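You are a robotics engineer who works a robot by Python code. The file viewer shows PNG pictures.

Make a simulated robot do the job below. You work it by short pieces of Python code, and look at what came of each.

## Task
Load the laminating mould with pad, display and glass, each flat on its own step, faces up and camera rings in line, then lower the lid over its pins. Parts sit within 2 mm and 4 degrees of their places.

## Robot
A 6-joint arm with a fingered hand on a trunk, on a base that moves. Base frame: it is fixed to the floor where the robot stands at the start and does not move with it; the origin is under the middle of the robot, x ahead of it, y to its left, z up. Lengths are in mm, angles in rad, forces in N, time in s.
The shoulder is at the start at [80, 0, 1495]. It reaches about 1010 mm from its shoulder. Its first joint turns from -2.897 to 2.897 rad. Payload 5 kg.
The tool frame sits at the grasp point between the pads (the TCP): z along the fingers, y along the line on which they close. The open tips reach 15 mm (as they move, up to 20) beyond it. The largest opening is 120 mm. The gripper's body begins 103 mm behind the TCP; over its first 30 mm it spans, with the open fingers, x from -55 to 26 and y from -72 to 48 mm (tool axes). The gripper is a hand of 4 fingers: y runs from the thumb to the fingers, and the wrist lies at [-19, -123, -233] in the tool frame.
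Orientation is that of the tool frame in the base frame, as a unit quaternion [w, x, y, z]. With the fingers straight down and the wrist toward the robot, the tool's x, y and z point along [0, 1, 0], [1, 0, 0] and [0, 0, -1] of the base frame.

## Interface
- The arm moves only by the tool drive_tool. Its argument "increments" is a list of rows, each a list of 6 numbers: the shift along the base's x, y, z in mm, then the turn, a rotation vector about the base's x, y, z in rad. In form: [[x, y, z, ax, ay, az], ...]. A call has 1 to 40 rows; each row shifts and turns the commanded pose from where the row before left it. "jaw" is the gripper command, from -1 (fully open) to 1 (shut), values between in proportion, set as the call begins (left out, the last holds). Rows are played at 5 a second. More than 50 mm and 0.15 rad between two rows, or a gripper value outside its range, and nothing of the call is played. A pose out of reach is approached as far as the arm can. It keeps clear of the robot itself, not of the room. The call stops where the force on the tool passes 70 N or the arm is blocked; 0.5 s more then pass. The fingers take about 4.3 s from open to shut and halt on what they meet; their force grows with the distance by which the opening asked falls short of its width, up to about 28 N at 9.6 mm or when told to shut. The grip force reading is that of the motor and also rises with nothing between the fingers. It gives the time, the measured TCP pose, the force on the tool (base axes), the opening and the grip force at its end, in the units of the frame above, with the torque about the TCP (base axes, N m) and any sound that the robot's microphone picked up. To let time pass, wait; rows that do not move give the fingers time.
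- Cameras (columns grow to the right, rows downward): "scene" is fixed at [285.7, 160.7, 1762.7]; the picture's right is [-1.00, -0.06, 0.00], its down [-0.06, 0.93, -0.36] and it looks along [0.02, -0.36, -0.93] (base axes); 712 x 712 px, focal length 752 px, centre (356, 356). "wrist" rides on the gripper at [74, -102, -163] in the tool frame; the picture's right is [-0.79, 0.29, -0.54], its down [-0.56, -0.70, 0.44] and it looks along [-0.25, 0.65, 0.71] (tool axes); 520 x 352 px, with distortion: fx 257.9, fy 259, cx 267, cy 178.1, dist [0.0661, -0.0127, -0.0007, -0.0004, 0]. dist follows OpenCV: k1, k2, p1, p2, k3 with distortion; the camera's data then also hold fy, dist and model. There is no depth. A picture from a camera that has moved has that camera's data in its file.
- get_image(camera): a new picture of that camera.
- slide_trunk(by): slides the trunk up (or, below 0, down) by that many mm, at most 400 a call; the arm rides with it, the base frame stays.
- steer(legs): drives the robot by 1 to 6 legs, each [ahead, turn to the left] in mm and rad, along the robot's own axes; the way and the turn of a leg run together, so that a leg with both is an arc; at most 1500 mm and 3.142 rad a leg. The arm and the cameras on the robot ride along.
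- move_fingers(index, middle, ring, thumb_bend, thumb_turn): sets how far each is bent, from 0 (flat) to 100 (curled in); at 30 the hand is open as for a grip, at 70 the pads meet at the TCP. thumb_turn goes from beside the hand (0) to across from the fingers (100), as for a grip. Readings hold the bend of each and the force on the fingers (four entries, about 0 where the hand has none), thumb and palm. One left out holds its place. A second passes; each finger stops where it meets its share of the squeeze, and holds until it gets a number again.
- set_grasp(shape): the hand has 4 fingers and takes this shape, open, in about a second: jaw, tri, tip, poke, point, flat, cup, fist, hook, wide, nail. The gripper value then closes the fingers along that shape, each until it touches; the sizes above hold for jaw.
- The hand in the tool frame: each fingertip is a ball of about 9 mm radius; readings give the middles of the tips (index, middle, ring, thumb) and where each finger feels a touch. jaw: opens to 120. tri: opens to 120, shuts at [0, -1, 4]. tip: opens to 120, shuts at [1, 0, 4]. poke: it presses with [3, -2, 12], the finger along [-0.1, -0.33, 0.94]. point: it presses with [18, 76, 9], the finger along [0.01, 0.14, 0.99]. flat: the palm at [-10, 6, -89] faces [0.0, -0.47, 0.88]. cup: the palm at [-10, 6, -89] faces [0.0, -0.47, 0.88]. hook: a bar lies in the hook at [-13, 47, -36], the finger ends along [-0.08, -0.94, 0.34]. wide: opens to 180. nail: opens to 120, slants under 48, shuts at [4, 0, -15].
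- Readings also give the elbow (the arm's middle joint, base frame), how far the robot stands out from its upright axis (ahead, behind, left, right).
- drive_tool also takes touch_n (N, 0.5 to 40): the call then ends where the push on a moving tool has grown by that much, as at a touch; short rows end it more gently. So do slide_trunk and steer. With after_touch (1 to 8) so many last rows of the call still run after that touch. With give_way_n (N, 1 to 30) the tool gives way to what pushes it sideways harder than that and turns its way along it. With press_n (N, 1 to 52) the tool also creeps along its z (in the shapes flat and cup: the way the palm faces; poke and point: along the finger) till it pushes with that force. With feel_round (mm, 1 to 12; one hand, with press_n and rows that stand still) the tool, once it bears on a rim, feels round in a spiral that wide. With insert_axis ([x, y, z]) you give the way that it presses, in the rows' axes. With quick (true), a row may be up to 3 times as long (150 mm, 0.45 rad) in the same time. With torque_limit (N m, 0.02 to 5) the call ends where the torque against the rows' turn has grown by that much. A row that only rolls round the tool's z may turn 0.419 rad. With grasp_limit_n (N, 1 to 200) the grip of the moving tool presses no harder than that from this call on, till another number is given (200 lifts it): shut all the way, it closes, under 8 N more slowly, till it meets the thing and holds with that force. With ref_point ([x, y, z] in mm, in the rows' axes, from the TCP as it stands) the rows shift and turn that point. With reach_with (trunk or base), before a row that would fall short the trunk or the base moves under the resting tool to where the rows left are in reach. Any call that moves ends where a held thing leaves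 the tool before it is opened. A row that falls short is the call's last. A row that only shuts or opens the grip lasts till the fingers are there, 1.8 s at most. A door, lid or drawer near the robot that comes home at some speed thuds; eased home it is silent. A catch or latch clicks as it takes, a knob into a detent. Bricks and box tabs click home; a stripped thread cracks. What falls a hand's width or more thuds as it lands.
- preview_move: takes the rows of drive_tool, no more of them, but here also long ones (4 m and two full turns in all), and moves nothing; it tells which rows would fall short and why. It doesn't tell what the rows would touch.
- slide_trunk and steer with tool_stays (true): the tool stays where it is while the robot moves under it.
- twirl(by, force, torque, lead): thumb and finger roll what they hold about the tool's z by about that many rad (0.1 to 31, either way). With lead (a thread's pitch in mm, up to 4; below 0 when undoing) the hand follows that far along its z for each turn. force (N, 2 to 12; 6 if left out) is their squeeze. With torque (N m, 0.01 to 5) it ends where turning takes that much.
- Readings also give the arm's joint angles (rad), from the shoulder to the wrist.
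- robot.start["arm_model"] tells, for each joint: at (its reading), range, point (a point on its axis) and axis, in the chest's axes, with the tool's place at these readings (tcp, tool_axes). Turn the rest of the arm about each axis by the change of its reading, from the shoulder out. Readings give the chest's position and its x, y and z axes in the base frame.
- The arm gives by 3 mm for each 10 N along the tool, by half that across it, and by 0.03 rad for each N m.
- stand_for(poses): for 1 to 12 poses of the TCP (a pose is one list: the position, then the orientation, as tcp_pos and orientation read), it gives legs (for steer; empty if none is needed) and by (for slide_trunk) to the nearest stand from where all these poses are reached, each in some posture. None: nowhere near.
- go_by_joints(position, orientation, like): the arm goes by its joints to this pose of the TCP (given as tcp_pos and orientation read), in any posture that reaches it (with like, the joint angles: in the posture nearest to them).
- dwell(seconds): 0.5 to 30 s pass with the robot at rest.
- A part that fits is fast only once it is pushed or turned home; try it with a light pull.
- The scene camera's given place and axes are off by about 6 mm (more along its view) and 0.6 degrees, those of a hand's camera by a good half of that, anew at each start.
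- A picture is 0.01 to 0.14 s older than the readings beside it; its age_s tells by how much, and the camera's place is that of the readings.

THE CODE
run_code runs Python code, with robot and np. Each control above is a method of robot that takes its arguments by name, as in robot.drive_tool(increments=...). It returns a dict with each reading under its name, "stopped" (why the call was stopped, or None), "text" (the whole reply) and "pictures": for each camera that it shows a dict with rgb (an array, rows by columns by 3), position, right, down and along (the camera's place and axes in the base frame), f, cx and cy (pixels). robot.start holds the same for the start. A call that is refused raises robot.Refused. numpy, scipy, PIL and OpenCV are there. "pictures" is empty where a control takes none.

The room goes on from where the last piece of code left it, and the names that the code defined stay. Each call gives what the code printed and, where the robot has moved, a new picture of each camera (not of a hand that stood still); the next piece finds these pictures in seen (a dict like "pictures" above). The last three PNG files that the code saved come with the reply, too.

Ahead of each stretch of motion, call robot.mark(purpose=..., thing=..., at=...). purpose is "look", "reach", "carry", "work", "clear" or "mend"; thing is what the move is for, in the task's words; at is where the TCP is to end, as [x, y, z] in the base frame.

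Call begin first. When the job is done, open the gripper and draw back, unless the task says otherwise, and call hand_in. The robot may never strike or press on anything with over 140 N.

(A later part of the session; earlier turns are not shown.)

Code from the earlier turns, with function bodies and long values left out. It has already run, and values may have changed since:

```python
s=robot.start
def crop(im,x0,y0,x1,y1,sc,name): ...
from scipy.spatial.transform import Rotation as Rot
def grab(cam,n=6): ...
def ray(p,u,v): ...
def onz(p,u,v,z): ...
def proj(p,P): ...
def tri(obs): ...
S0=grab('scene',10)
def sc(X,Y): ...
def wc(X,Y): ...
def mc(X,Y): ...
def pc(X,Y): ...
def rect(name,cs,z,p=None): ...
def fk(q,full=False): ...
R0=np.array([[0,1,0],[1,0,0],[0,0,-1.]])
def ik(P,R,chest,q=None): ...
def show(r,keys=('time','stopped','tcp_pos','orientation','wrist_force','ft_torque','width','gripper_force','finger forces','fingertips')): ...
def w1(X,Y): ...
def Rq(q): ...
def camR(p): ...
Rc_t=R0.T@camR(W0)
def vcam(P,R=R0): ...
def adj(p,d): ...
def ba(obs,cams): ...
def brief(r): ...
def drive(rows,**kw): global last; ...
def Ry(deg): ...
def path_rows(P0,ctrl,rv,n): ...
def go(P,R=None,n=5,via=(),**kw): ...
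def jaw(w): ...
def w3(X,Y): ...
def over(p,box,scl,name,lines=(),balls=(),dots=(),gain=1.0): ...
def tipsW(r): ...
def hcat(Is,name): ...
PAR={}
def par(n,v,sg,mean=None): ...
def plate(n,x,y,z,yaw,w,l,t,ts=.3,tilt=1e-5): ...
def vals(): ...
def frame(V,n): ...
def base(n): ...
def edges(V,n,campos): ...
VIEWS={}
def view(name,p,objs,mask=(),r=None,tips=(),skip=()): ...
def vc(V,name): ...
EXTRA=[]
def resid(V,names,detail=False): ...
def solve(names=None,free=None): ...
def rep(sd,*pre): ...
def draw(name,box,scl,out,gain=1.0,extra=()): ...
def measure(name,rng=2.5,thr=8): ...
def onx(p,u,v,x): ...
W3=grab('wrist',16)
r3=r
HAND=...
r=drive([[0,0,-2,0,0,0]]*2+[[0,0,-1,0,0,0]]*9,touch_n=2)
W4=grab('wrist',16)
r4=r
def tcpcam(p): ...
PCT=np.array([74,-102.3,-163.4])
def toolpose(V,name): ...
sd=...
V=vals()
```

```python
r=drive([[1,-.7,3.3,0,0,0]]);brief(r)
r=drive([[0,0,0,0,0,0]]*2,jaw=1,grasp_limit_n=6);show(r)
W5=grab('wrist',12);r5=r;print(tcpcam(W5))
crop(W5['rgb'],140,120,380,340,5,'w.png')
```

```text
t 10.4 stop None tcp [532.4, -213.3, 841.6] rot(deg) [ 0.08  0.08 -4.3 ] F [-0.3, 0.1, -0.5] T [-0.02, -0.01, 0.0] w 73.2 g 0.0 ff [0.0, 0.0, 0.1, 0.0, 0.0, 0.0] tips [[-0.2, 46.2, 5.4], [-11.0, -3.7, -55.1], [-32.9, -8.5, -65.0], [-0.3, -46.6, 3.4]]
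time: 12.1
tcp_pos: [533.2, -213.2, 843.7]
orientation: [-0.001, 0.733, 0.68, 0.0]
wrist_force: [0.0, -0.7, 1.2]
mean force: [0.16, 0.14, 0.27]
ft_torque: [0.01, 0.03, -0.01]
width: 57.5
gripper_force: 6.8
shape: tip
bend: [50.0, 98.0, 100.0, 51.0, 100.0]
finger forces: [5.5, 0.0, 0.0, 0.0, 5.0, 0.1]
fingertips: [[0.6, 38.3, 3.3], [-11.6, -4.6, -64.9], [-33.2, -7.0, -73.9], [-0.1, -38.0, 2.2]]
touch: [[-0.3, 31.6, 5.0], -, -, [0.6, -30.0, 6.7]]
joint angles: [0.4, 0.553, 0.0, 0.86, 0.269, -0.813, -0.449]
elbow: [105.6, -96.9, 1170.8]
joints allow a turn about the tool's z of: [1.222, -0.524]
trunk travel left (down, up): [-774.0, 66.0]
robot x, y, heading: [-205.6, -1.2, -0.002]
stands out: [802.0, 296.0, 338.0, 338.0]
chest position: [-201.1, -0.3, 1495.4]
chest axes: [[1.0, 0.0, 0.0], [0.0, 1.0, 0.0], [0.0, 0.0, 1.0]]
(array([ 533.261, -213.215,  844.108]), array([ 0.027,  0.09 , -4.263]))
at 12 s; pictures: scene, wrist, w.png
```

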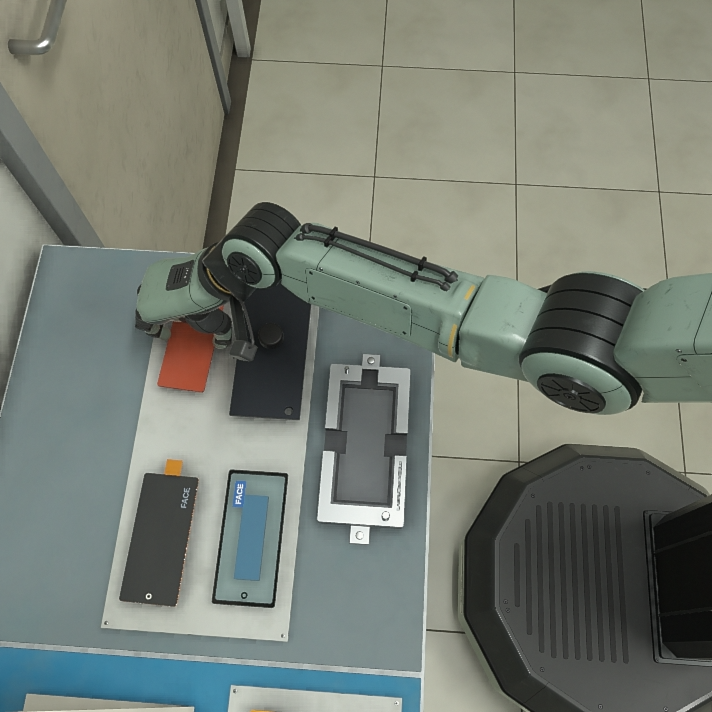

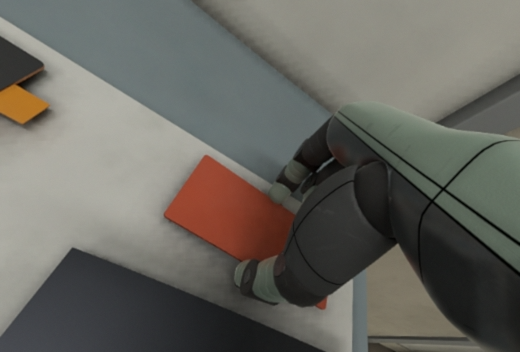

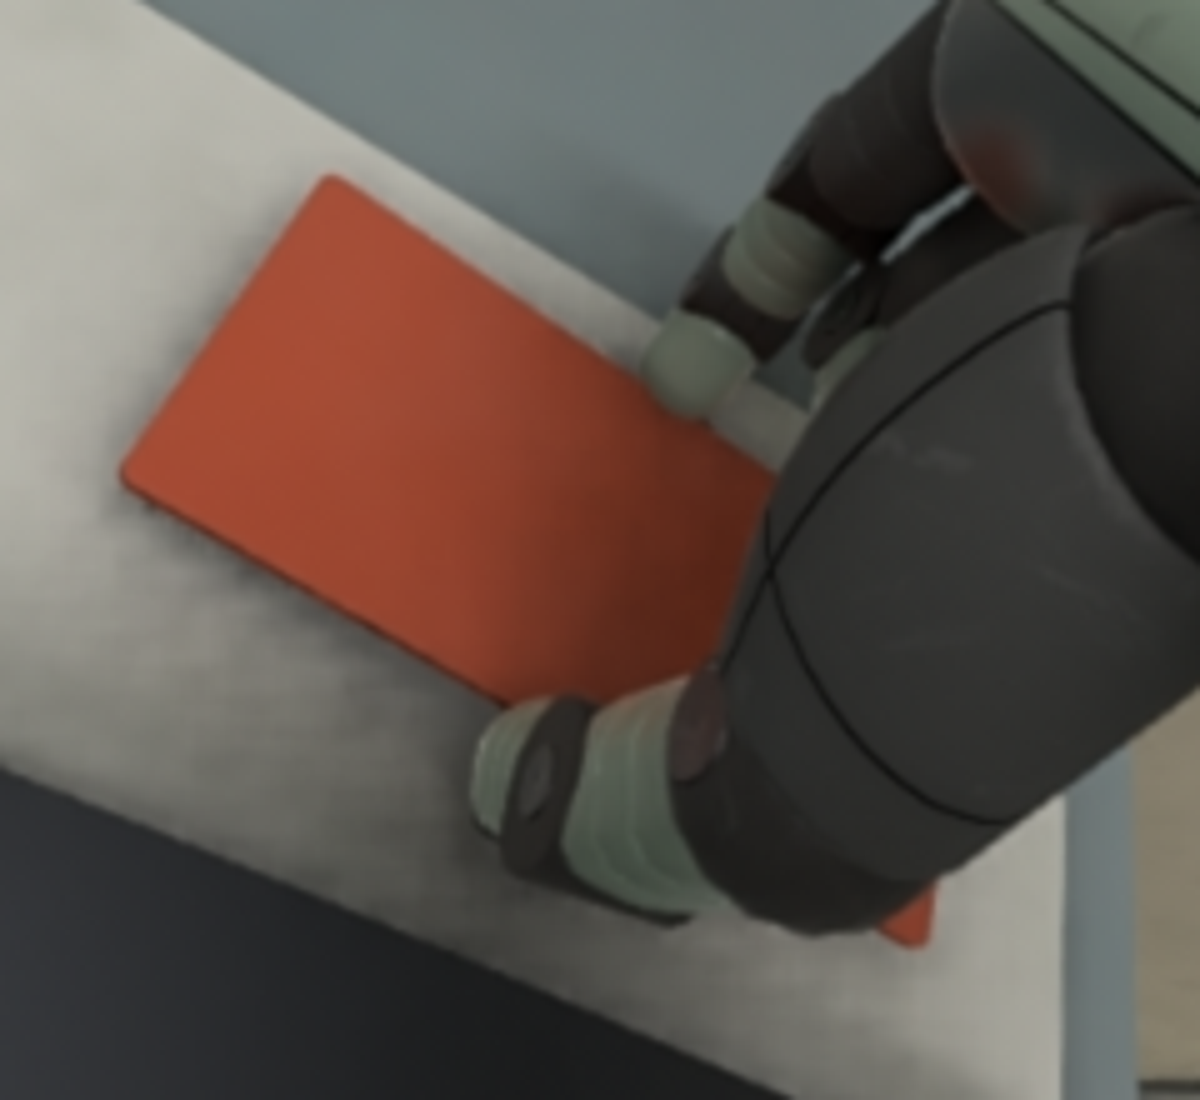

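```python
robot.mark(purpose="carry",thing="pad",at=[295,-87,840])
r=drive([[0,0,4,0,0,0],[0,0,8,0,0,0],[0,0,10,0,0,0],[0,0,12,0,0,0]]);brief(r);print(r.get('touch'))
Wl=r['pictures']['wrist']
if r['width']>52 and r['finger forces'][0]>2:
    rows=path_rows(r['tcp_pos'],[[525,-200,925],[320,-90,915],[295,-87,866]],[0,0,np.radians(4.35)],12)
    print((np.cumsum(rows[:,:3],0)+r['tcp_pos']).round(0).tolist())
    r=drive(rows);show(r)
    W6=grab('wrist',16);S6=grab('scene',3);r6=r;print(tcpcam(W6))
    crop(W6['rgb'],0,0,520,352,3,'w.png');crop(S6['rgb'],300,340,440,560,6,'s.png')
```

```text
t 13.0 stop stopped in row 4: the held thing left the tool; the commanded pose is now the measured one tcp [532.8, -215.3, 866.1] rot(deg) [ 0.   0.  -4.3] F [0.0, 0.1, 0.2] T [0.03, 0.04, 0.0] w 38.7 g 0.1 ff [0.0, 0.0, 0.0, 0.1, 0.0, 0.1] tips [[0.9, 29.1, 4.9], [-10.5, -4.2, -57.4], [-33.0, -9.4, -66.8], [0.3, -29.2, 4.3]]
None
Traceback (most recent call last):
  File "code19", line 4, in <module>
    Wl=r['pictures']['wrist']
       ~~~~~~~~~~~~~^^^^^^^^^
KeyError: 'wrist'
at 13 s; pictures: scene, wrist
```

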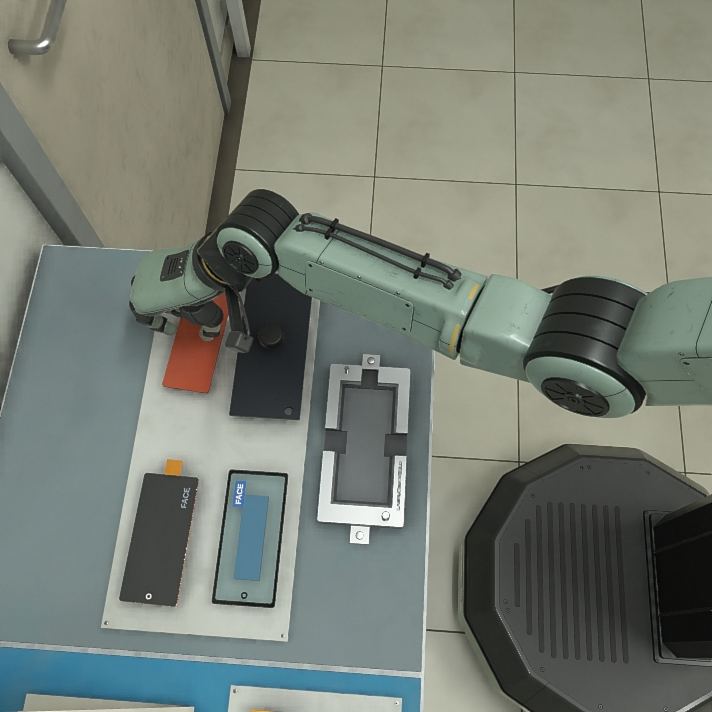

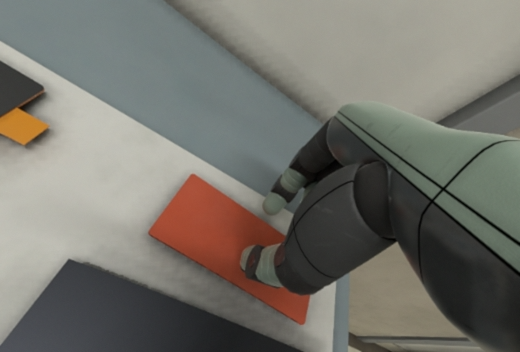

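```python
W6=grab('wrist',16);S6=grab('scene',3);r6=r;print(tcpcam(W6));print(r['text'])
def inst(n,x,y,z,yaw,tilt=1e-5,rx=0,ry=0,zs=10):
    for k,v,sg in zip('x y z yaw rx ry'.split(),(x,y,z,yaw,rx,ry),(20,20,zs,3,tilt,tilt)): par(n+'.'+k,v,sg)
inst('pad_b',528.3,-214,839.85,-4.3,tilt=3)
HAND2=HAND+[[(236,240),(290,235),(290,295),(236,282)],[(259,195),(288,190),(288,218),(259,218)]]
view('Wf',W6,['pad_b','lid','tray','disp'],mask=HAND2,r=r6,skip=['disp:y-1a','disp:y-1b','lid:x1'])
view('Sf',S6,['pad_b'],mask=[[(120,250),(250,250),(250,352),(222,352),(195,342),(120,335)]])
for it in range(3):
    for n in('Wf','Sf'): measure(n,3.0 if it==0 else 1.5)
    sd=solve(['Wf','Sf'],lambda k:k.startswith(('pad_b','Wf')))
rep(sd,'pad_b.','Wf_');print(toolpose(vals(),'Wf'))
print(resid(vals(),['Wf','Sf'],True))
draw('Wf',(130,120,370,340),5,'a.png')
```

```text
(array([ 534.569, -214.652,  864.68 ]), array([-0.046,  0.048, -4.338]))
time: 13.0
tcp_pos: [532.8, -215.3, 866.1]
orientation: [0.0, 0.733, 0.68, 0.0]
wrist_force: [0.0, 0.1, 0.2]
ft_torque: [0.03, 0.04, 0.0]
width: 38.7
gripper_force: 0.1
shape: tip
bend: [56.0, 94.0, 96.0, 57.0, 100.0]
finger forces: [0.0, 0.0, 0.0, 0.1, 0.0, 0.1]
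fingertips: [[0.9, 29.1, 4.9], [-10.5, -4.2, -57.4], [-33.0, -9.4, -66.8], [0.3, -29.2, 4.3]]
joint angles: [0.4, 0.538, 0.0, 0.953, 0.25, -0.887, -0.422]
elbow: [102.4, -94.0, 1164.1]
joints allow a turn about the tool's z of: [1.396, -0.524]
trunk travel left (down, up): [-774.0, 66.0]
robot x, y, heading: [-205.6, -1.2, -0.002]
stands out: [796.0, 296.0, 338.0, 338.0]
chest position: [-201.4, -0.2, 1495.4]
chest axes: [[1.0, 0.0, 0.0002], [0.0, 1.0, 0.0], [-0.0002, 0.0, 1.0]]
stopped in row 4: the held thing left the tool; the commanded pose is now the measured one
pad_b. x=526.01±0.32 y=-213.82±0.14 z=840.26±0.90 yaw=-5.57±0.25 rx=-0.18±0.62 ry=0.36±0.50
Wf_ 0=0.33±0.23 1=-0.69±0.21 2=-1.28±0.20 3=-0.0004799±0.0009 4=0.001503±0.001 5=4.246e-05±0.0007
(array([ 534.328, -214.476,  866.21 ]), array([[ 0.077,  0.997, -0.   ],
       [ 0.997, -0.077, -0.002],
       [-0.002, -0.   , -1.   ]]))
[('Wf', 'pad_b', 'x1', 33, np.float64(0.0), np.float64(0.09)), ('Wf', 'pad_b', 'y1', 34, np.float64(0.01), np.float64(0.03)), ('Wf', 'pad_b', 'x-1', 29, np.float64(0.03), np.float64(0.09)), ('Wf', 'lid', 'y1', 22, np.float64(0.08), np.float64(0.04)), ('Wf', 'tray', 'x1', 29, np.float64(-0.01), np.float64(0.06)), ('Wf', 'tray', 'y-1', 9, np.float64(0.19), np.float64(0.1)), ('Wf', 'disp', 'x1', 9, np.float64(0.01), np.float64(0.04)), ('Sf', 'pad_b', 'x1', 26, np.float64(-0.01), np.float64(0.04)), ('Sf', 'pad_b', 'y1', 34, np.float64(-0.01), np.float64(0.06)), ('Sf', 'pad_b', 'x-1', 24, np.float64(-0.06), np.float64(0.06))]
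at 14 s; pictures: a.png
```

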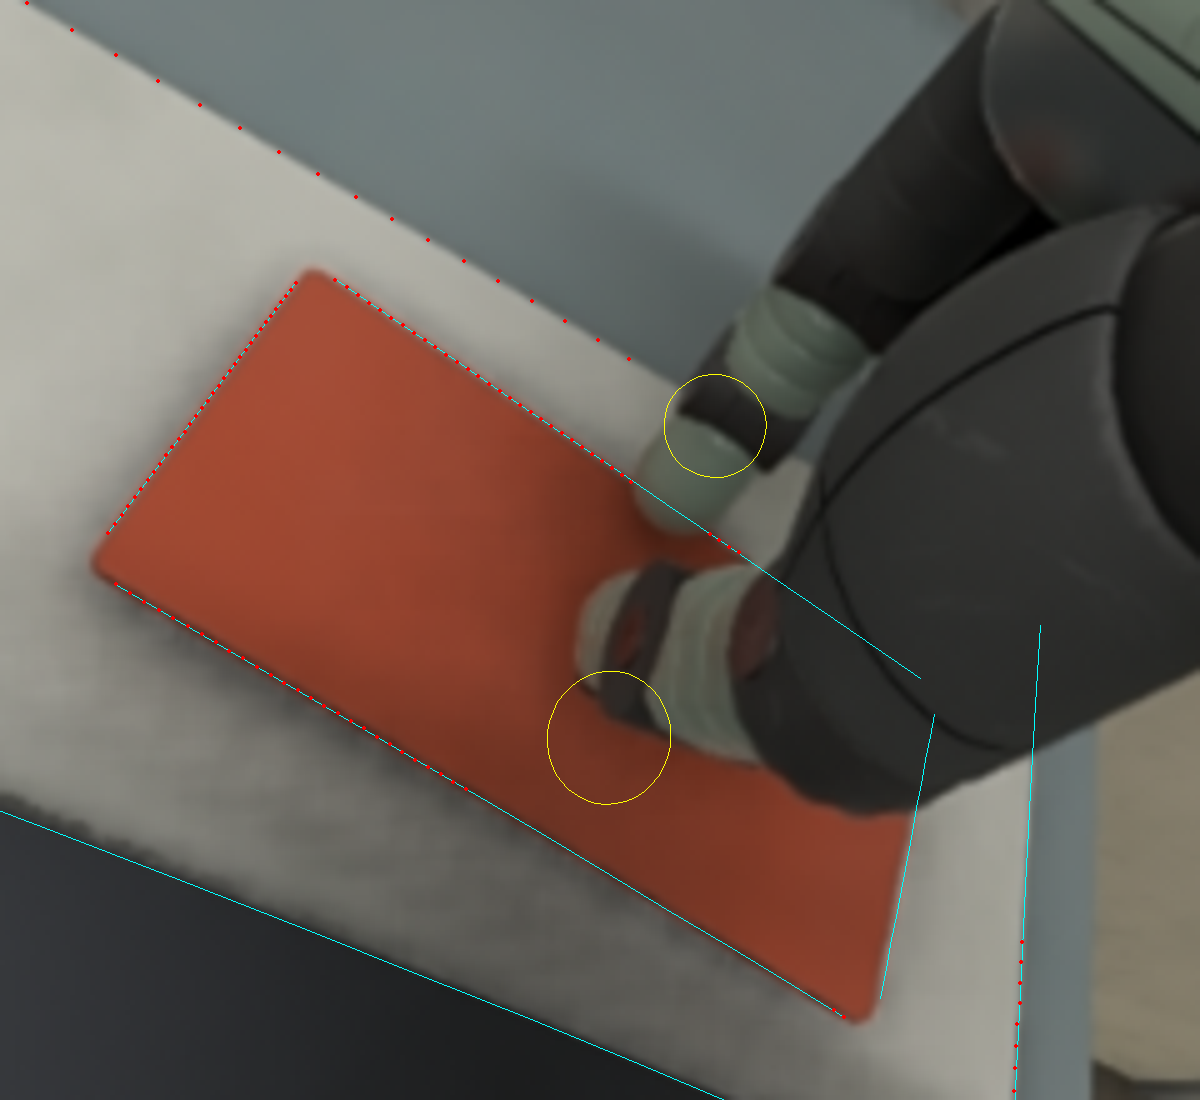

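```python
def Rt(yaw,ty=-0.8): return Rot.from_euler('z',yaw,degrees=True).as_matrix()@Rot.from_euler('y',ty,degrees=True).as_matrix()@R0
robot.mark(purpose="mend",thing="pad",at=[527,-214,840.5])
rv=Rot.from_matrix(Rt(-5.5)@Ry(-4.3).T).as_rotvec()
r=drive(path_rows([534.3,-214.5,866.2],[[527,-214,866],[527,-214,857]],rv,10),jaw=jaw(68));brief(r)
if r['width']>63:
    r=drive([[0,0,-4,0,0,0]]*3+[[0,0,-2,0,0,0]]+[[0,0,-1,0,0,0]]*5,touch_n=2);brief(r);print(r.get('touch'))
W7=grab('wrist',16);r7=r;print(tcpcam(W7))
view('Wg',W7,['pad_b','lid','tray','disp'],mask=HAND,r=r7,skip=['disp:y-1a','disp:y-1b','lid:x1'])
PAR['pad_b.rx']=[0,0,1e-5];PAR['pad_b.ry']=[0,0,1e-5];PAR['pad_b.z']=[839.85,839.85,.1]
for it in range(3):
    for n in('Wg',): measure(n,3.0 if it==0 else 1.5)
    sd=solve(['Wf','Sf','Wg'],lambda k:k.startswith(('pad_b','Wf','Wg')))
rep(sd,'pad_b.','Wg_');V=vals();P,R=toolpose(V,'Wg');print(P,R.T@(frame(V,'pad_b')[0]-P))
draw('Wg',(130,120,370,340),5,'a.png')
```

```text
t 16.4 stop None tcp [527.1, -214.2, 856.6] rot(deg) [ 0.08 -0.57 -5.27] F [-0.2, 0.5, 0.4] T [0.0, -0.02, -0.03] w 68.0 g 0.0 ff [0.1, 0.0, 0.0, 0.0, 0.1, 0.0] tips [[-0.1, 43.2, 4.8], [-10.6, -3.3, -54.9], [-33.3, -8.1, -66.4], [0.1, -44.1, 4.1]]
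t 18.7 stop stopped in row 9: the force on the tool changed by as much as was asked; the commanded pose now lies on the row's line, as far along as the tool got tcp [526.5, -214.4, 840.9] rot(deg) [ 0.16 -0.49 -5.35] F [-0.3, 0.0, 0.3] T [0.0, 0.05, 0.0] w 68.0 g 0.1 ff [0.0, 0.0, 0.1, 0.0, 0.4, 0.0] tips [[-0.1, 43.2, 4.8], [-10.6, -3.3, -54.9], [-33.3, -8.1, -66.4], [0.1, -44.1, 4.1]]
[None, None, None, [4.7, -50.0, 14.5]]
(array([ 526.444, -214.063,  840.866]), array([ 0.137, -0.377, -5.281]))
pad_b. x=526.14±0.13 y=-213.82±0.08 z=839.84±0.09 yaw=-5.49±0.11
Wg_ 0=0.80±0.21 1=-0.47±0.18 2=0.03417±0.2 3=0.0001136±0.0009 4=0.001503±0.001 5=0.0009477±0.0006
[ 527.059 -214.696  841.632] [ 0.786 -1.014  1.783]
at 19 s; pictures: scene, wrist, a.png
```

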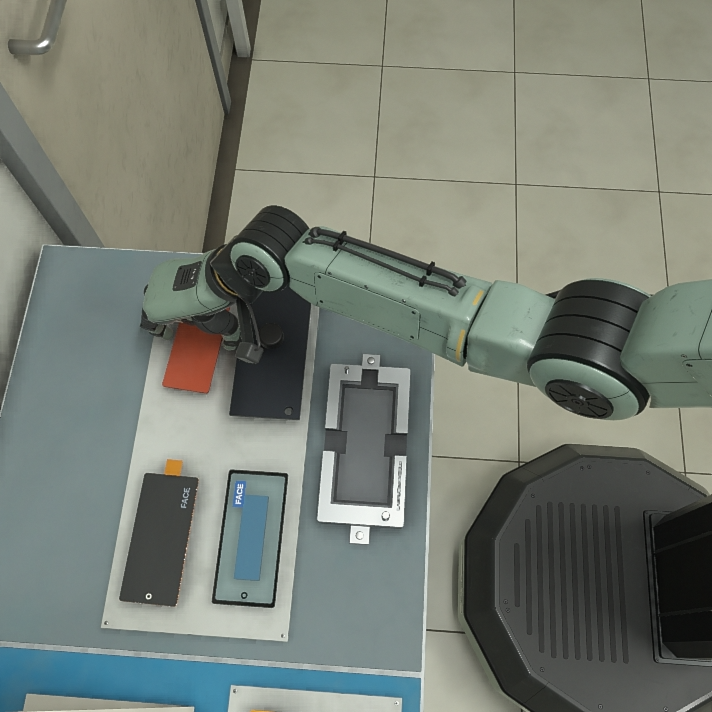

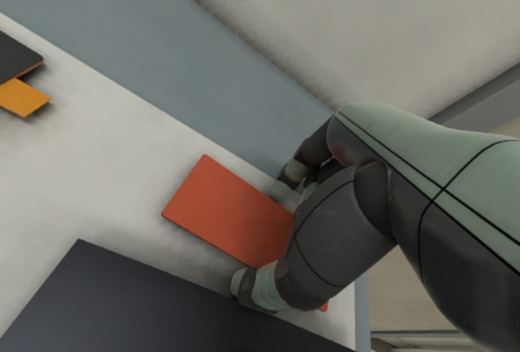

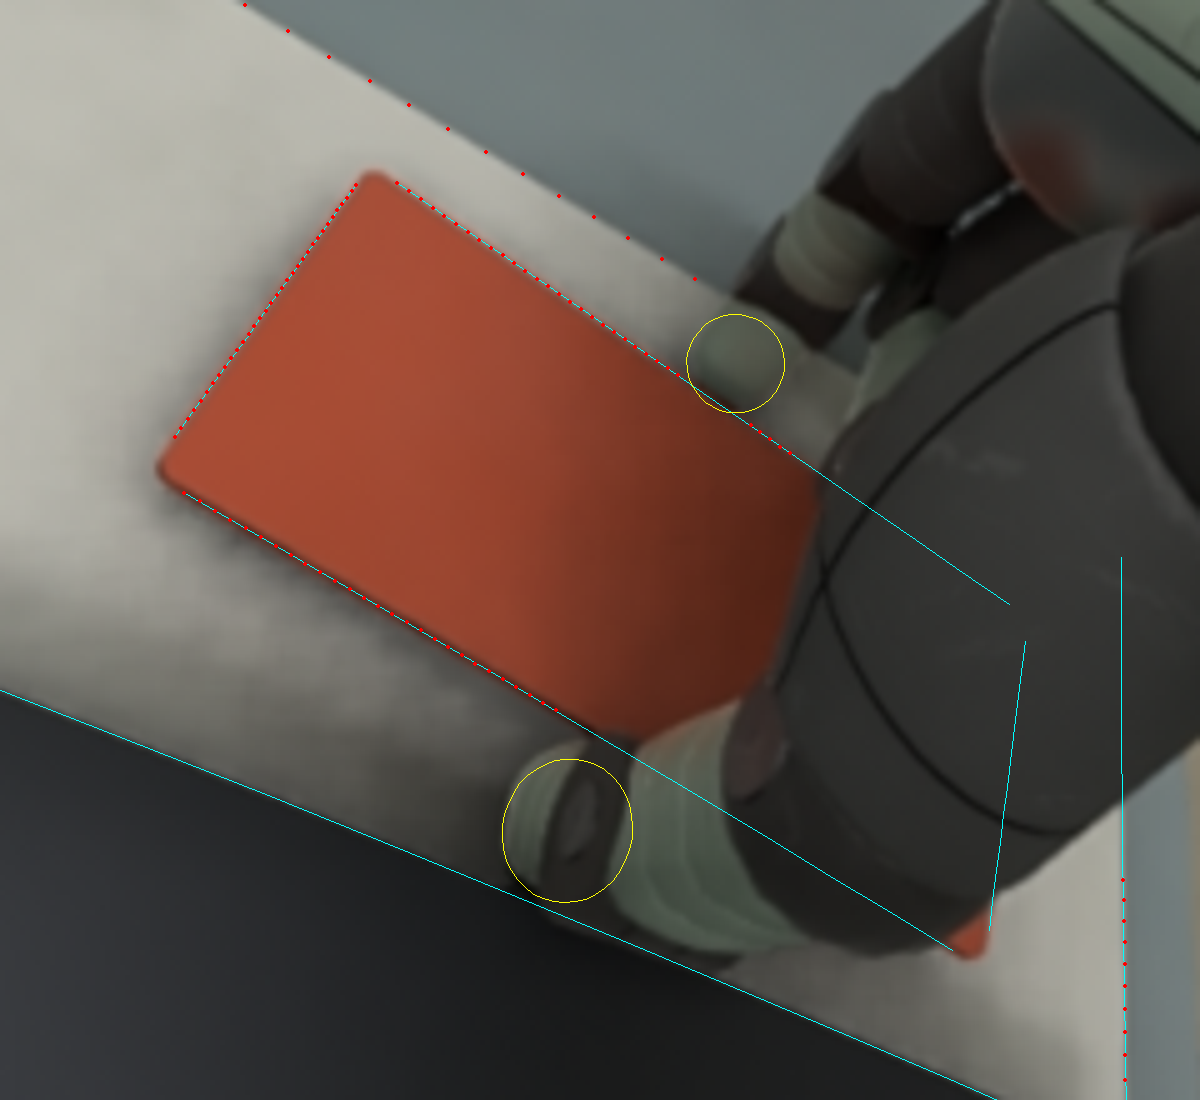

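```python
r=drive([[-.3,.6,-.5,0,0,0]]+[[0,0,0,0,0,0]]*2,jaw=1,grasp_limit_n=5);brief(r);print(r.get('touch'),r.get('mean force'))
W8=grab('wrist',12);r8=r;print(tcpcam(W8))
crop(W8['rgb'],140,120,380,340,5,'w.png')
```

```text
t 20.4 stop None tcp [526.2, -213.2, 842.5] rot(deg) [ 0.24 -0.41 -5.27] F [-0.2, 0.5, 1.5] T [0.01, 0.04, -0.02] w 58.1 g 5.0 ff [4.6, 0.0, 0.0, 0.0, 5.7, 0.0] tips [[0.2, 36.8, 5.0], [-10.7, -4.0, -65.4], [-32.4, -7.4, -74.6], [-0.3, -39.3, 3.8]]
[[0.6, 31.2, 4.4], None, None, [0.4, -34.0, 5.8]] [-0.13, 0.03, 0.47]
(array([ 526.377, -212.641,  841.709]), array([ 0.065, -0.346, -5.329]))
at 20 s; pictures: scene, wrist, w.png
```

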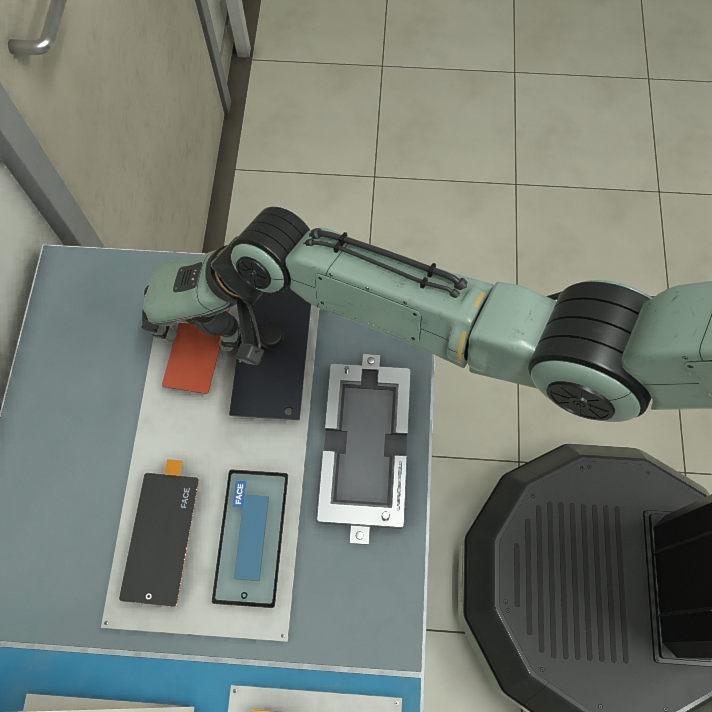

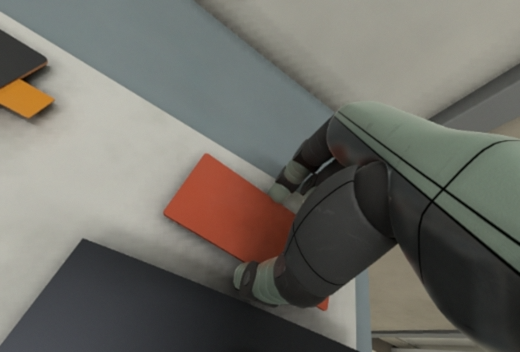

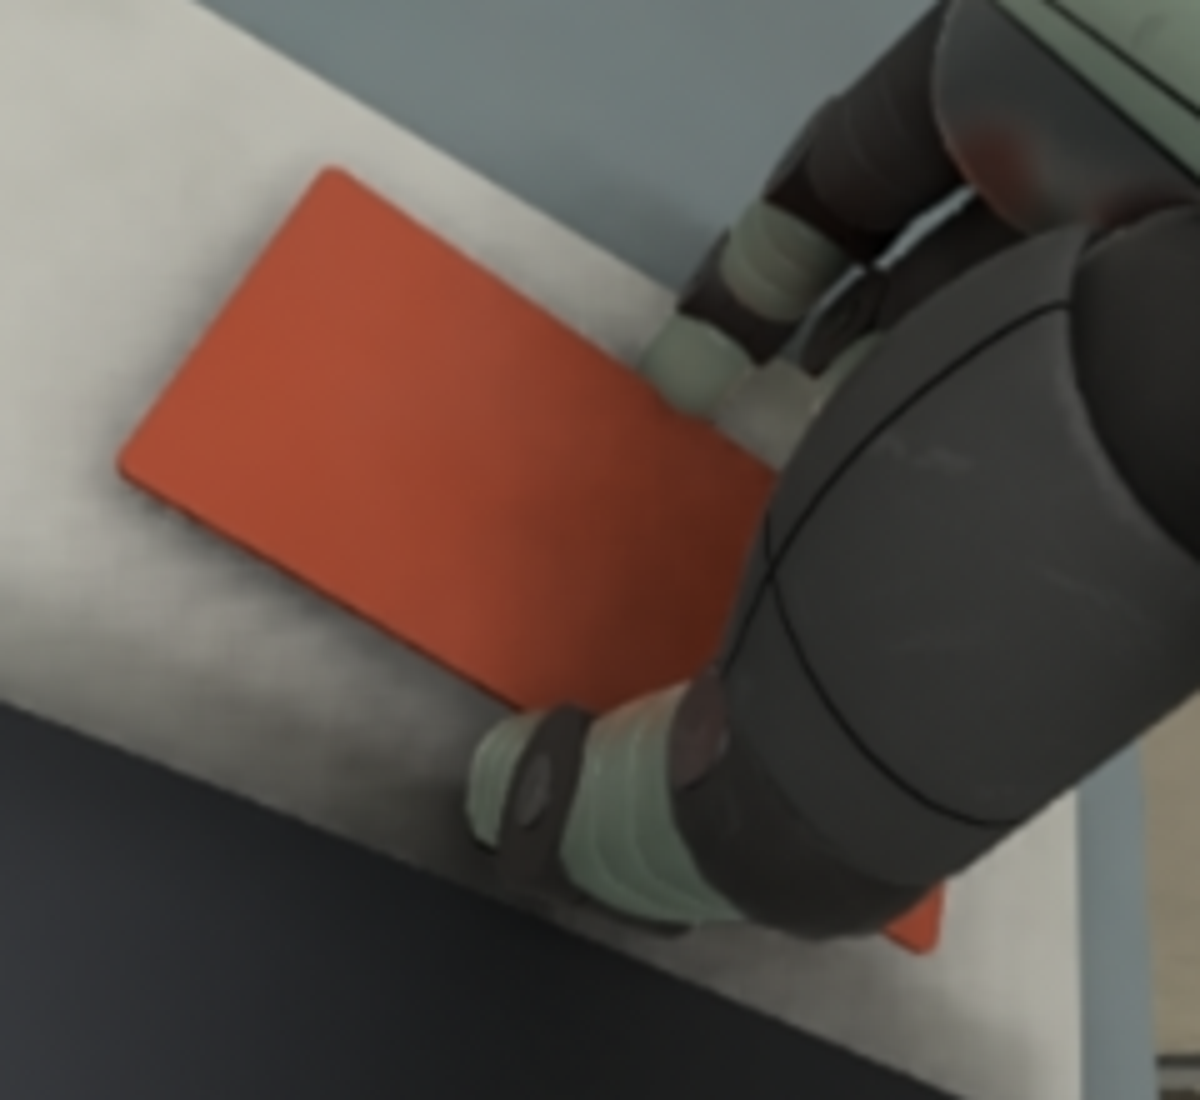

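```python
robot.mark(purpose="carry",thing="pad",at=[295,-87,841])
r=drive([[0,0,2,0,0,0],[0,0,3,0,0,0],[0,0,4,0,0,0],[0,0,4,0,0,0]]);brief(r);print(r.get('touch'))
W9=grab('wrist',12);r9=r;print(tcpcam(W9))
W9b=grab('wrist',12)
hcat([over(p,(150,140,350,330),4,None) for p in (W8,W9b)],'w.png')
def redc(p):
    a=p['rgb'];m=np.clip((a[...,0]-a[...,1]-15)/20,0,1);yy,xx=np.mgrid[:m.shape[0],:m.shape[1]];return np.array([(m*xx).sum()/m.sum(),(m*yy).sum()/m.sum(),m.sum()])
print(redc(W8),redc(W9),redc(W9b))
```

```text
t 21.7 stop None tcp [527.2, -212.9, 854.0] rot(deg) [ 0.16 -0.49 -5.27] F [0.5, -0.1, 0.3] T [0.01, -0.03, -0.01] w 51.5 g 5.1 ff [0.0, 0.0, 0.1, 0.0, 0.1, 0.0] tips [[1.0, 32.2, 3.3], [-10.8, -3.1, -67.4], [-33.3, -5.2, -75.7], [0.1, -33.2, 3.0]]
None
(array([ 527.119, -212.018,  852.679]), array([ 0.027, -0.585, -5.351]))
[ 201.454  196.497 9822.55 ] [ 195.532  200.561 8794.975] [ 195.463  200.553 8815.808]
at 22 s; pictures: scene, wrist, w.png
```

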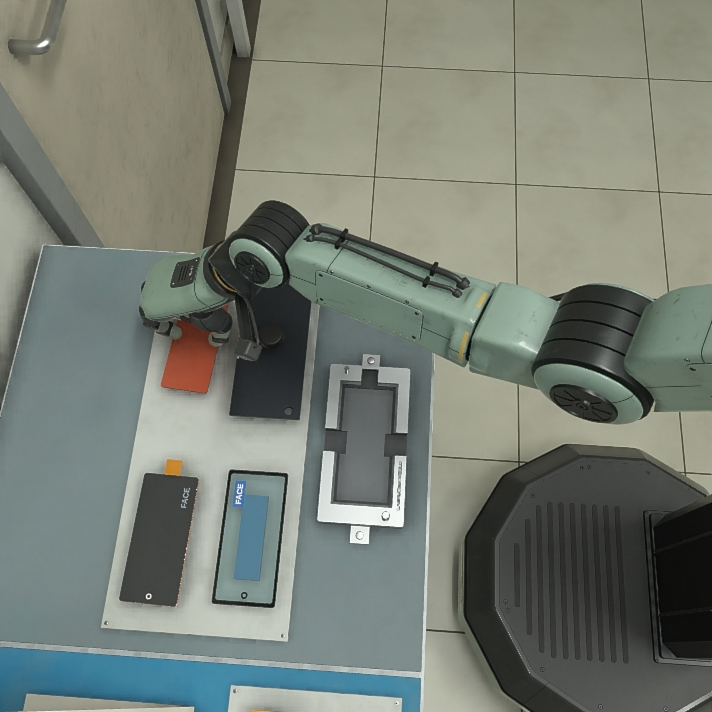

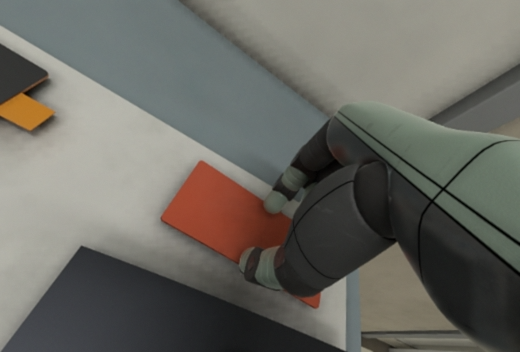

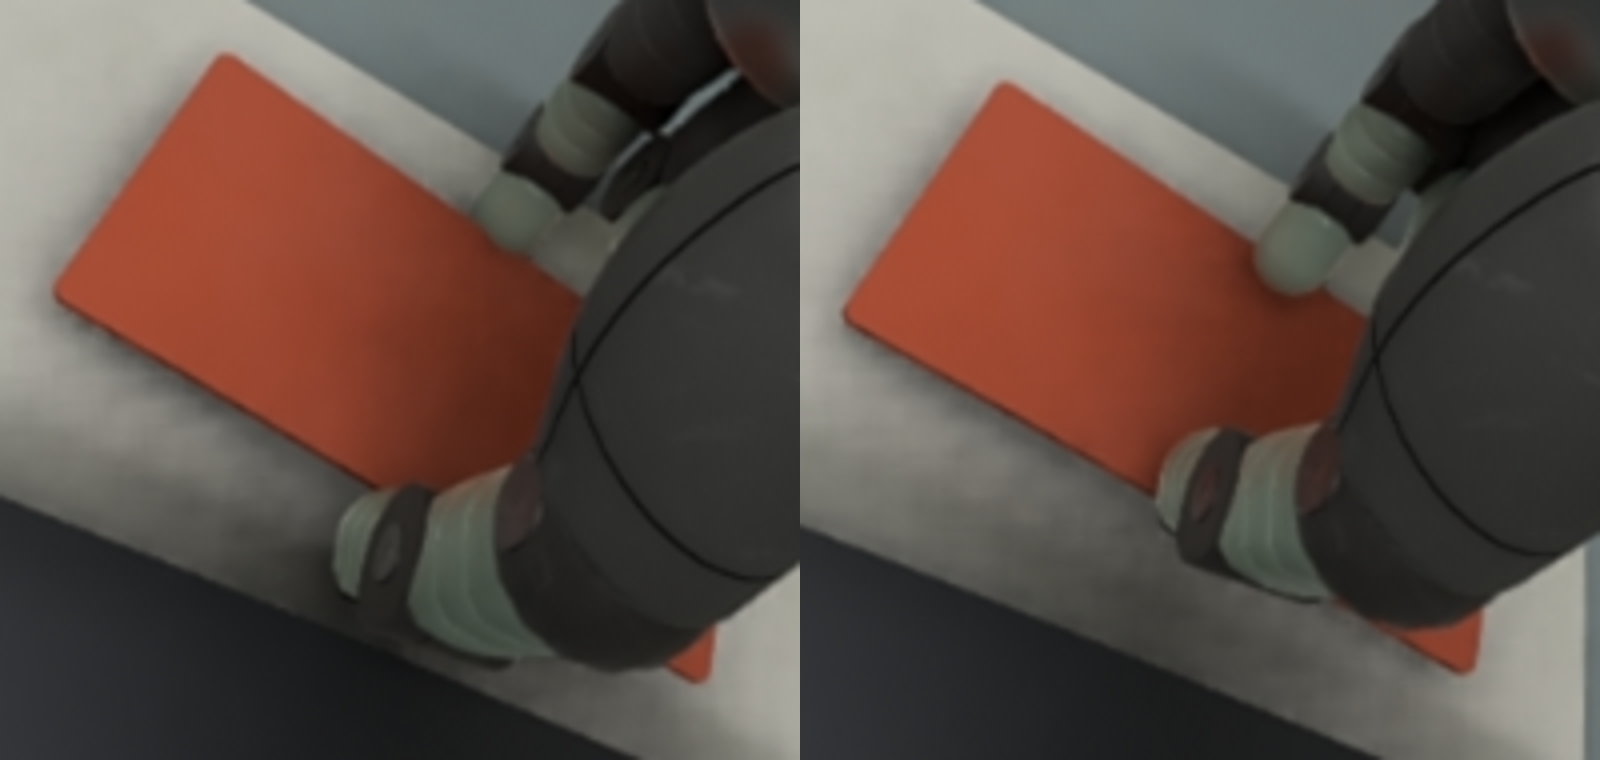

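```python
S9=grab('scene',6)
V=vals();dW=np.array([V[f'W{i}'] for i in range(6)]);dS=np.array([V[f'S{i}'] for i in range(6)])
def axes_lines(r):
    R=Rq(r['orientation']);t=tipsW(r)
    return [([t[i]-R[:,2]*40,t[i]+R[:,2]*10],'cyan') for i in (0,3)]
hcat([over(adj(S9,dS),(130,270,250,370),8,None,gain=1.4,lines=axes_lines(r9)),over(adj(S0,dS),(155,30,335,145),6,None,gain=1.4,lines=axes_lines(s))],'a.png')
hcat([over(adj(W9b,dW),(220,140,340,320),7,None,gain=1.5,lines=axes_lines(r9)),over(adj(W8,dW),(220,140,340,320),7,None,gain=1.5,lines=axes_lines(r8))],'b.png')
print(r9['text']);print(r8['text'])
```

```text
time: 21.7
tcp_pos: [527.2, -212.9, 854.0]
orientation: [0.002, 0.739, 0.674, 0.004]
wrist_force: [0.5, -0.1, 0.3]
ft_torque: [0.01, -0.03, -0.01]
width: 51.5
gripper_force: 5.1
shape: tip
bend: [55.0, 99.0, 100.0, 54.0, 100.0]
finger forces: [0.0, 0.0, 0.1, 0.0, 0.1, 0.0]
fingertips: [[1.0, 32.2, 3.3], [-10.8, -3.1, -67.4], [-33.3, -5.2, -75.7], [0.1, -33.2, 3.0]]
joint angles: [0.401, 0.513, 0.0, 0.955, 0.251, -0.852, -0.412]
elbow: [92.2, -90.3, 1159.0]
joints allow a turn about the tool's z of: [1.396, -0.698]
trunk travel left (down, up): [-774.0, 66.0]
robot x, y, heading: [-205.6, -1.2, -0.002]
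stands out: [792.0, 296.0, 338.0, 338.0]
chest position: [-201.1, -0.4, 1495.4]
chest axes: [[1.0, 0.0, 0.0], [0.0, 1.0, 0.0001], [0.0, -0.0001, 1.0]]
time: 20.4
tcp_pos: [526.2, -213.2, 842.5]
orientation: [0.001, 0.739, 0.674, 0.004]
wrist_force: [-0.2, 0.5, 1.5]
mean force: [-0.13, 0.03, 0.47]
ft_torque: [0.01, 0.04, -0.02]
width: 58.1
gripper_force: 5.0
shape: tip
bend: [51.0, 99.0, 100.0, 51.0, 100.0]
finger forces: [4.6, 0.0, 0.0, 0.0, 5.7, 0.0]
fingertips: [[0.2, 36.8, 5.0], [-10.7, -4.0, -65.4], [-32.4, -7.4, -74.6], [-0.3, -39.3, 3.8]]
touch: [[0.6, 31.2, 4.4], -, -, [0.4, -34.0, 5.8]]
joint angles: [0.401, 0.522, 0.0, 0.902, 0.26, -0.812, -0.426]
elbow: [97.2, -91.5, 1159.5]
joints allow a turn about the tool's z of: [1.396, -0.524]
trunk travel left (down, up): [-774.0, 66.0]
robot x, y, heading: [-205.6, -1.2, -0.002]
stands out: [794.0, 296.0, 338.0, 338.0]
chest position: [-201.1, -0.3, 1495.4]
chest axes: [[1.0, 0.0, 0.0], [0.0, 1.0, 0.0], [0.0, 0.0, 1.0]]
at 22 s; pictures: b.png
```

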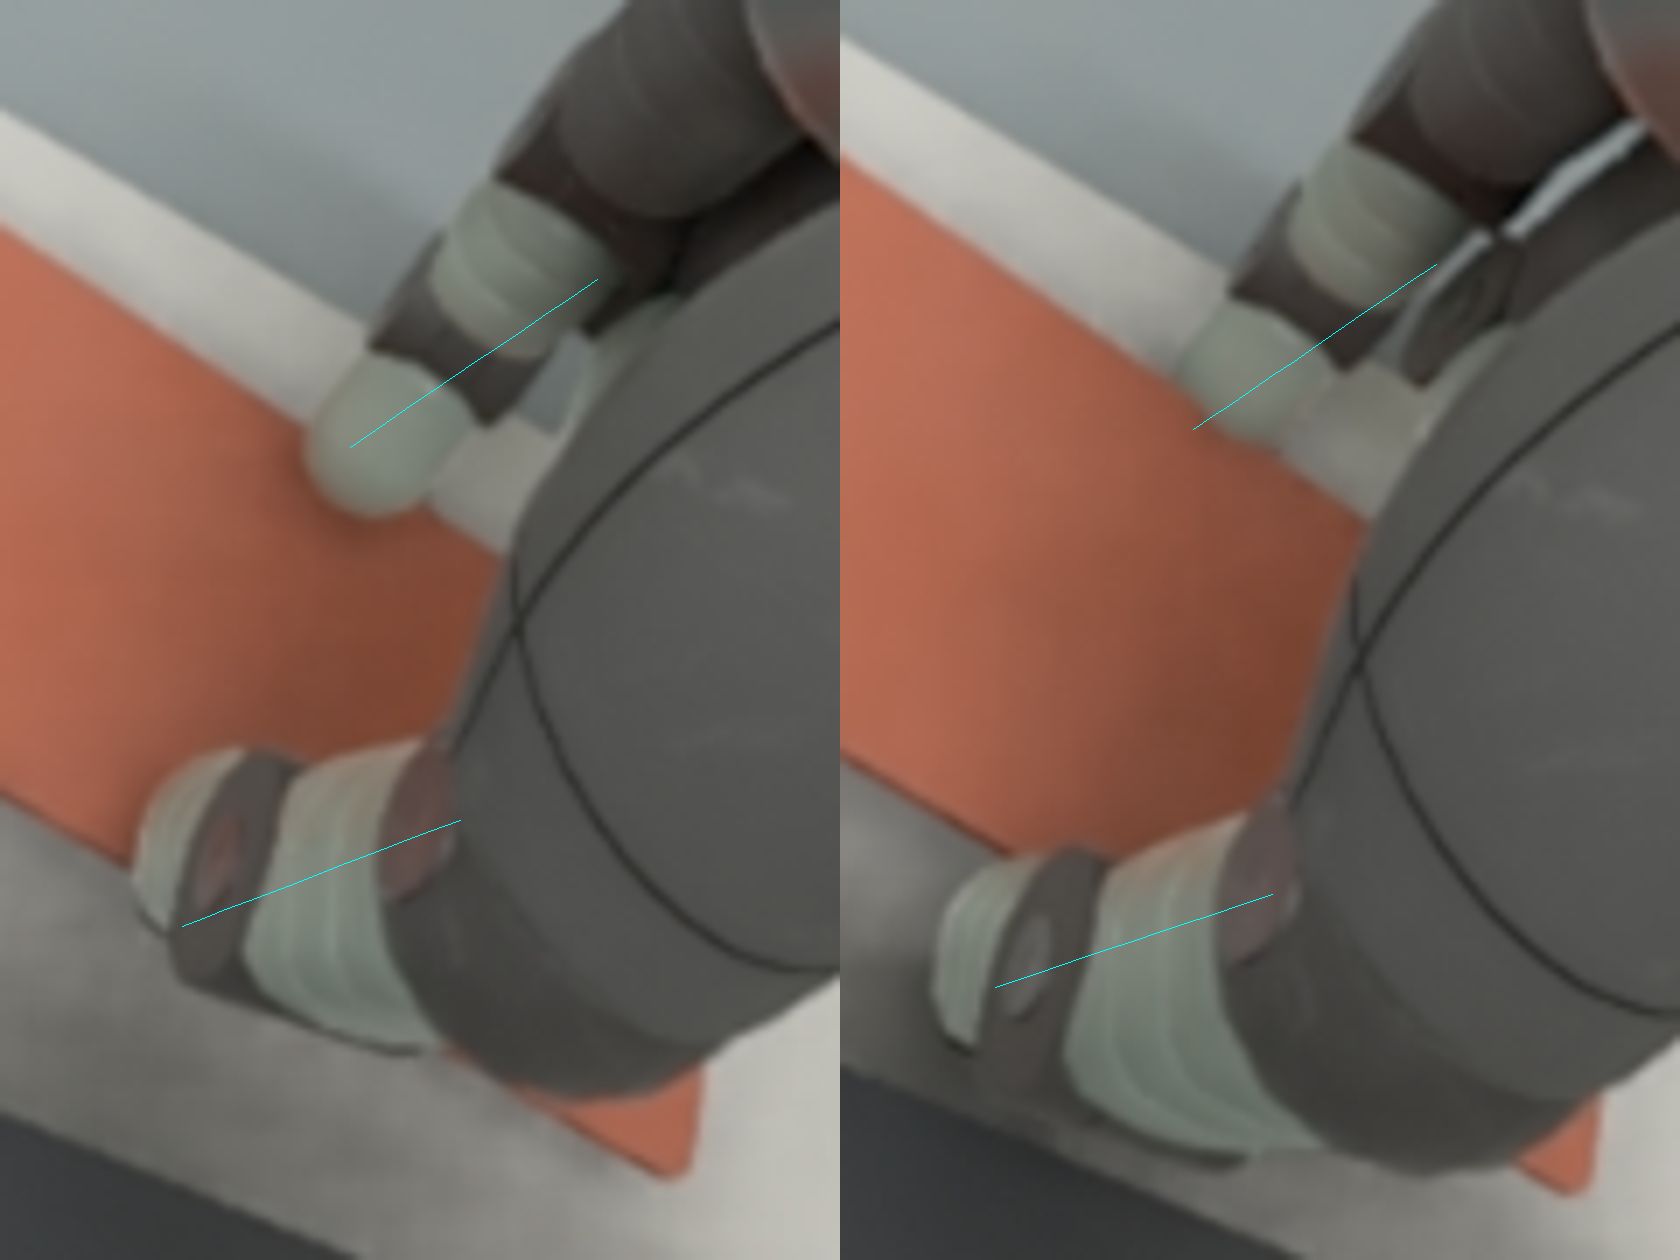

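View /workdir/runs/start0/a.png

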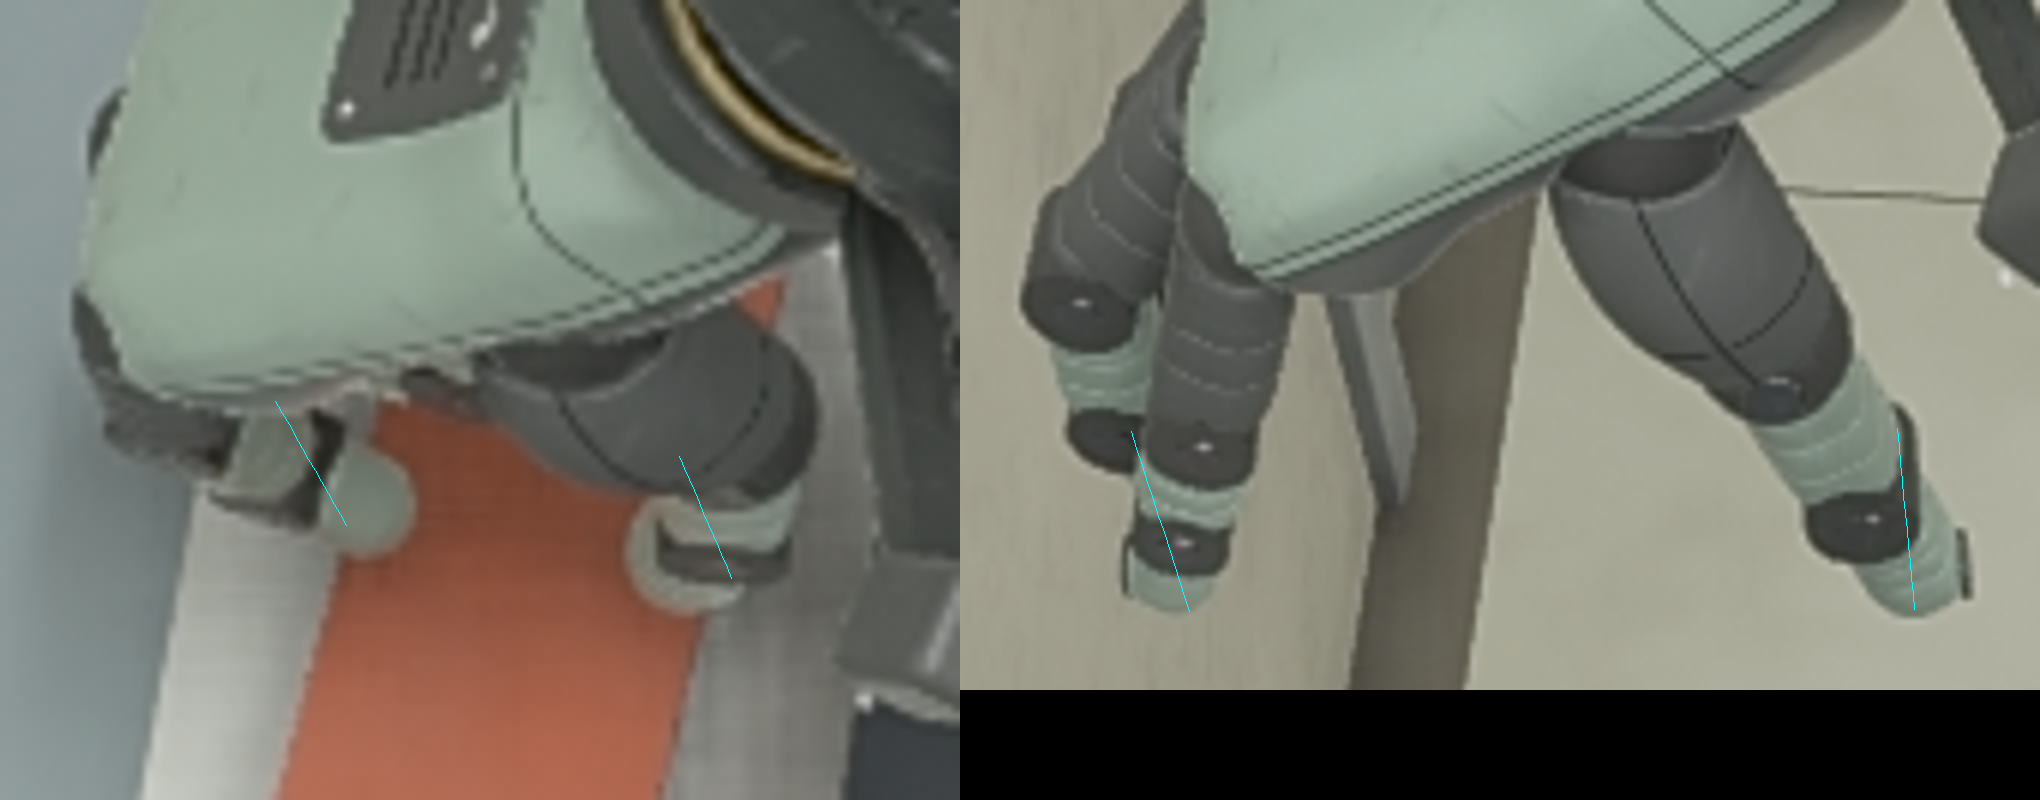

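```python
robot.mark(purpose="mend",thing="pad",at=[529,-214,868])
r=drive([[1,-.5,7,0,0,0],[1.5,-.5,8,0,0,0]]);brief(r)
last=robot.set_grasp(shape='nail');brief(last)
r=drive([[0,0,0,0,0,0]],jaw=jaw(69));brief(r);print(r['bend'])
W10=grab('wrist',12);S10=grab('scene',3);r10=r;print(tcpcam(W10))
hcat([over(adj(S10,dS),(120,260,250,370),7,None,gain=1.4,lines=axes_lines(r10)),over(adj(W10,dW),(220,140,340,320),6,None,gain=1.5,lines=axes_lines(r10))],'c.png')
```

```text
t 23.3 stop stopped in row 2: the held thing left the tool; the commanded pose is now the measured one tcp [528.3, -214.6, 868.1] rot(deg) [ 0.16 -0.49 -5.27] F [0.1, 0.4, -0.9] T [0.01, -0.04, 0.03] w 14.6 g 0.1 ff [0.0, 0.0, 0.1, 0.0, 0.0, 0.1] tips [[2.0, 17.6, 4.8], [-10.5, -3.6, -55.3], [-33.1, -8.2, -65.5], [-0.6, -16.1, 3.9]]
t 24.4 stop None tcp [528.7, -214.7, 868.1] rot(deg) [ 0.16 -0.49 -5.27] F [1.1, 0.2, 0.3] T [-0.02, 0.0, -0.03] w 110.6 g 0.0 ff [0.0, 0.0, 0.0, 0.0, 0.0, 0.0] tips [[0.1, 62.6, 5.2], [-10.5, -3.6, -55.3], [-33.1, -8.2, -65.5], [0.2, -65.8, 2.0]]
t 26.4 stop None tcp [528.7, -214.7, 868.0] rot(deg) [ 0.16 -0.49 -5.27] F [0.8, 0.1, 0.0] T [0.02, 0.01, -0.01] w 70.0 g 0.1 ff [0.0, 0.1, 0.0, 0.0, 0.1, 0.2] tips [[-0.1, 42.5, 2.1], [-11.2, -3.7, -55.6], [-33.1, -8.2, -65.5], [0.6, -45.0, 1.0]]
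[48.0, 93.0, 95.0, 48.0, 100.0]
(array([ 529.036, -214.98 ,  867.666]), array([ 0.03 , -0.408, -5.407]))
at 26 s; pictures: scene, wrist, c.png
```

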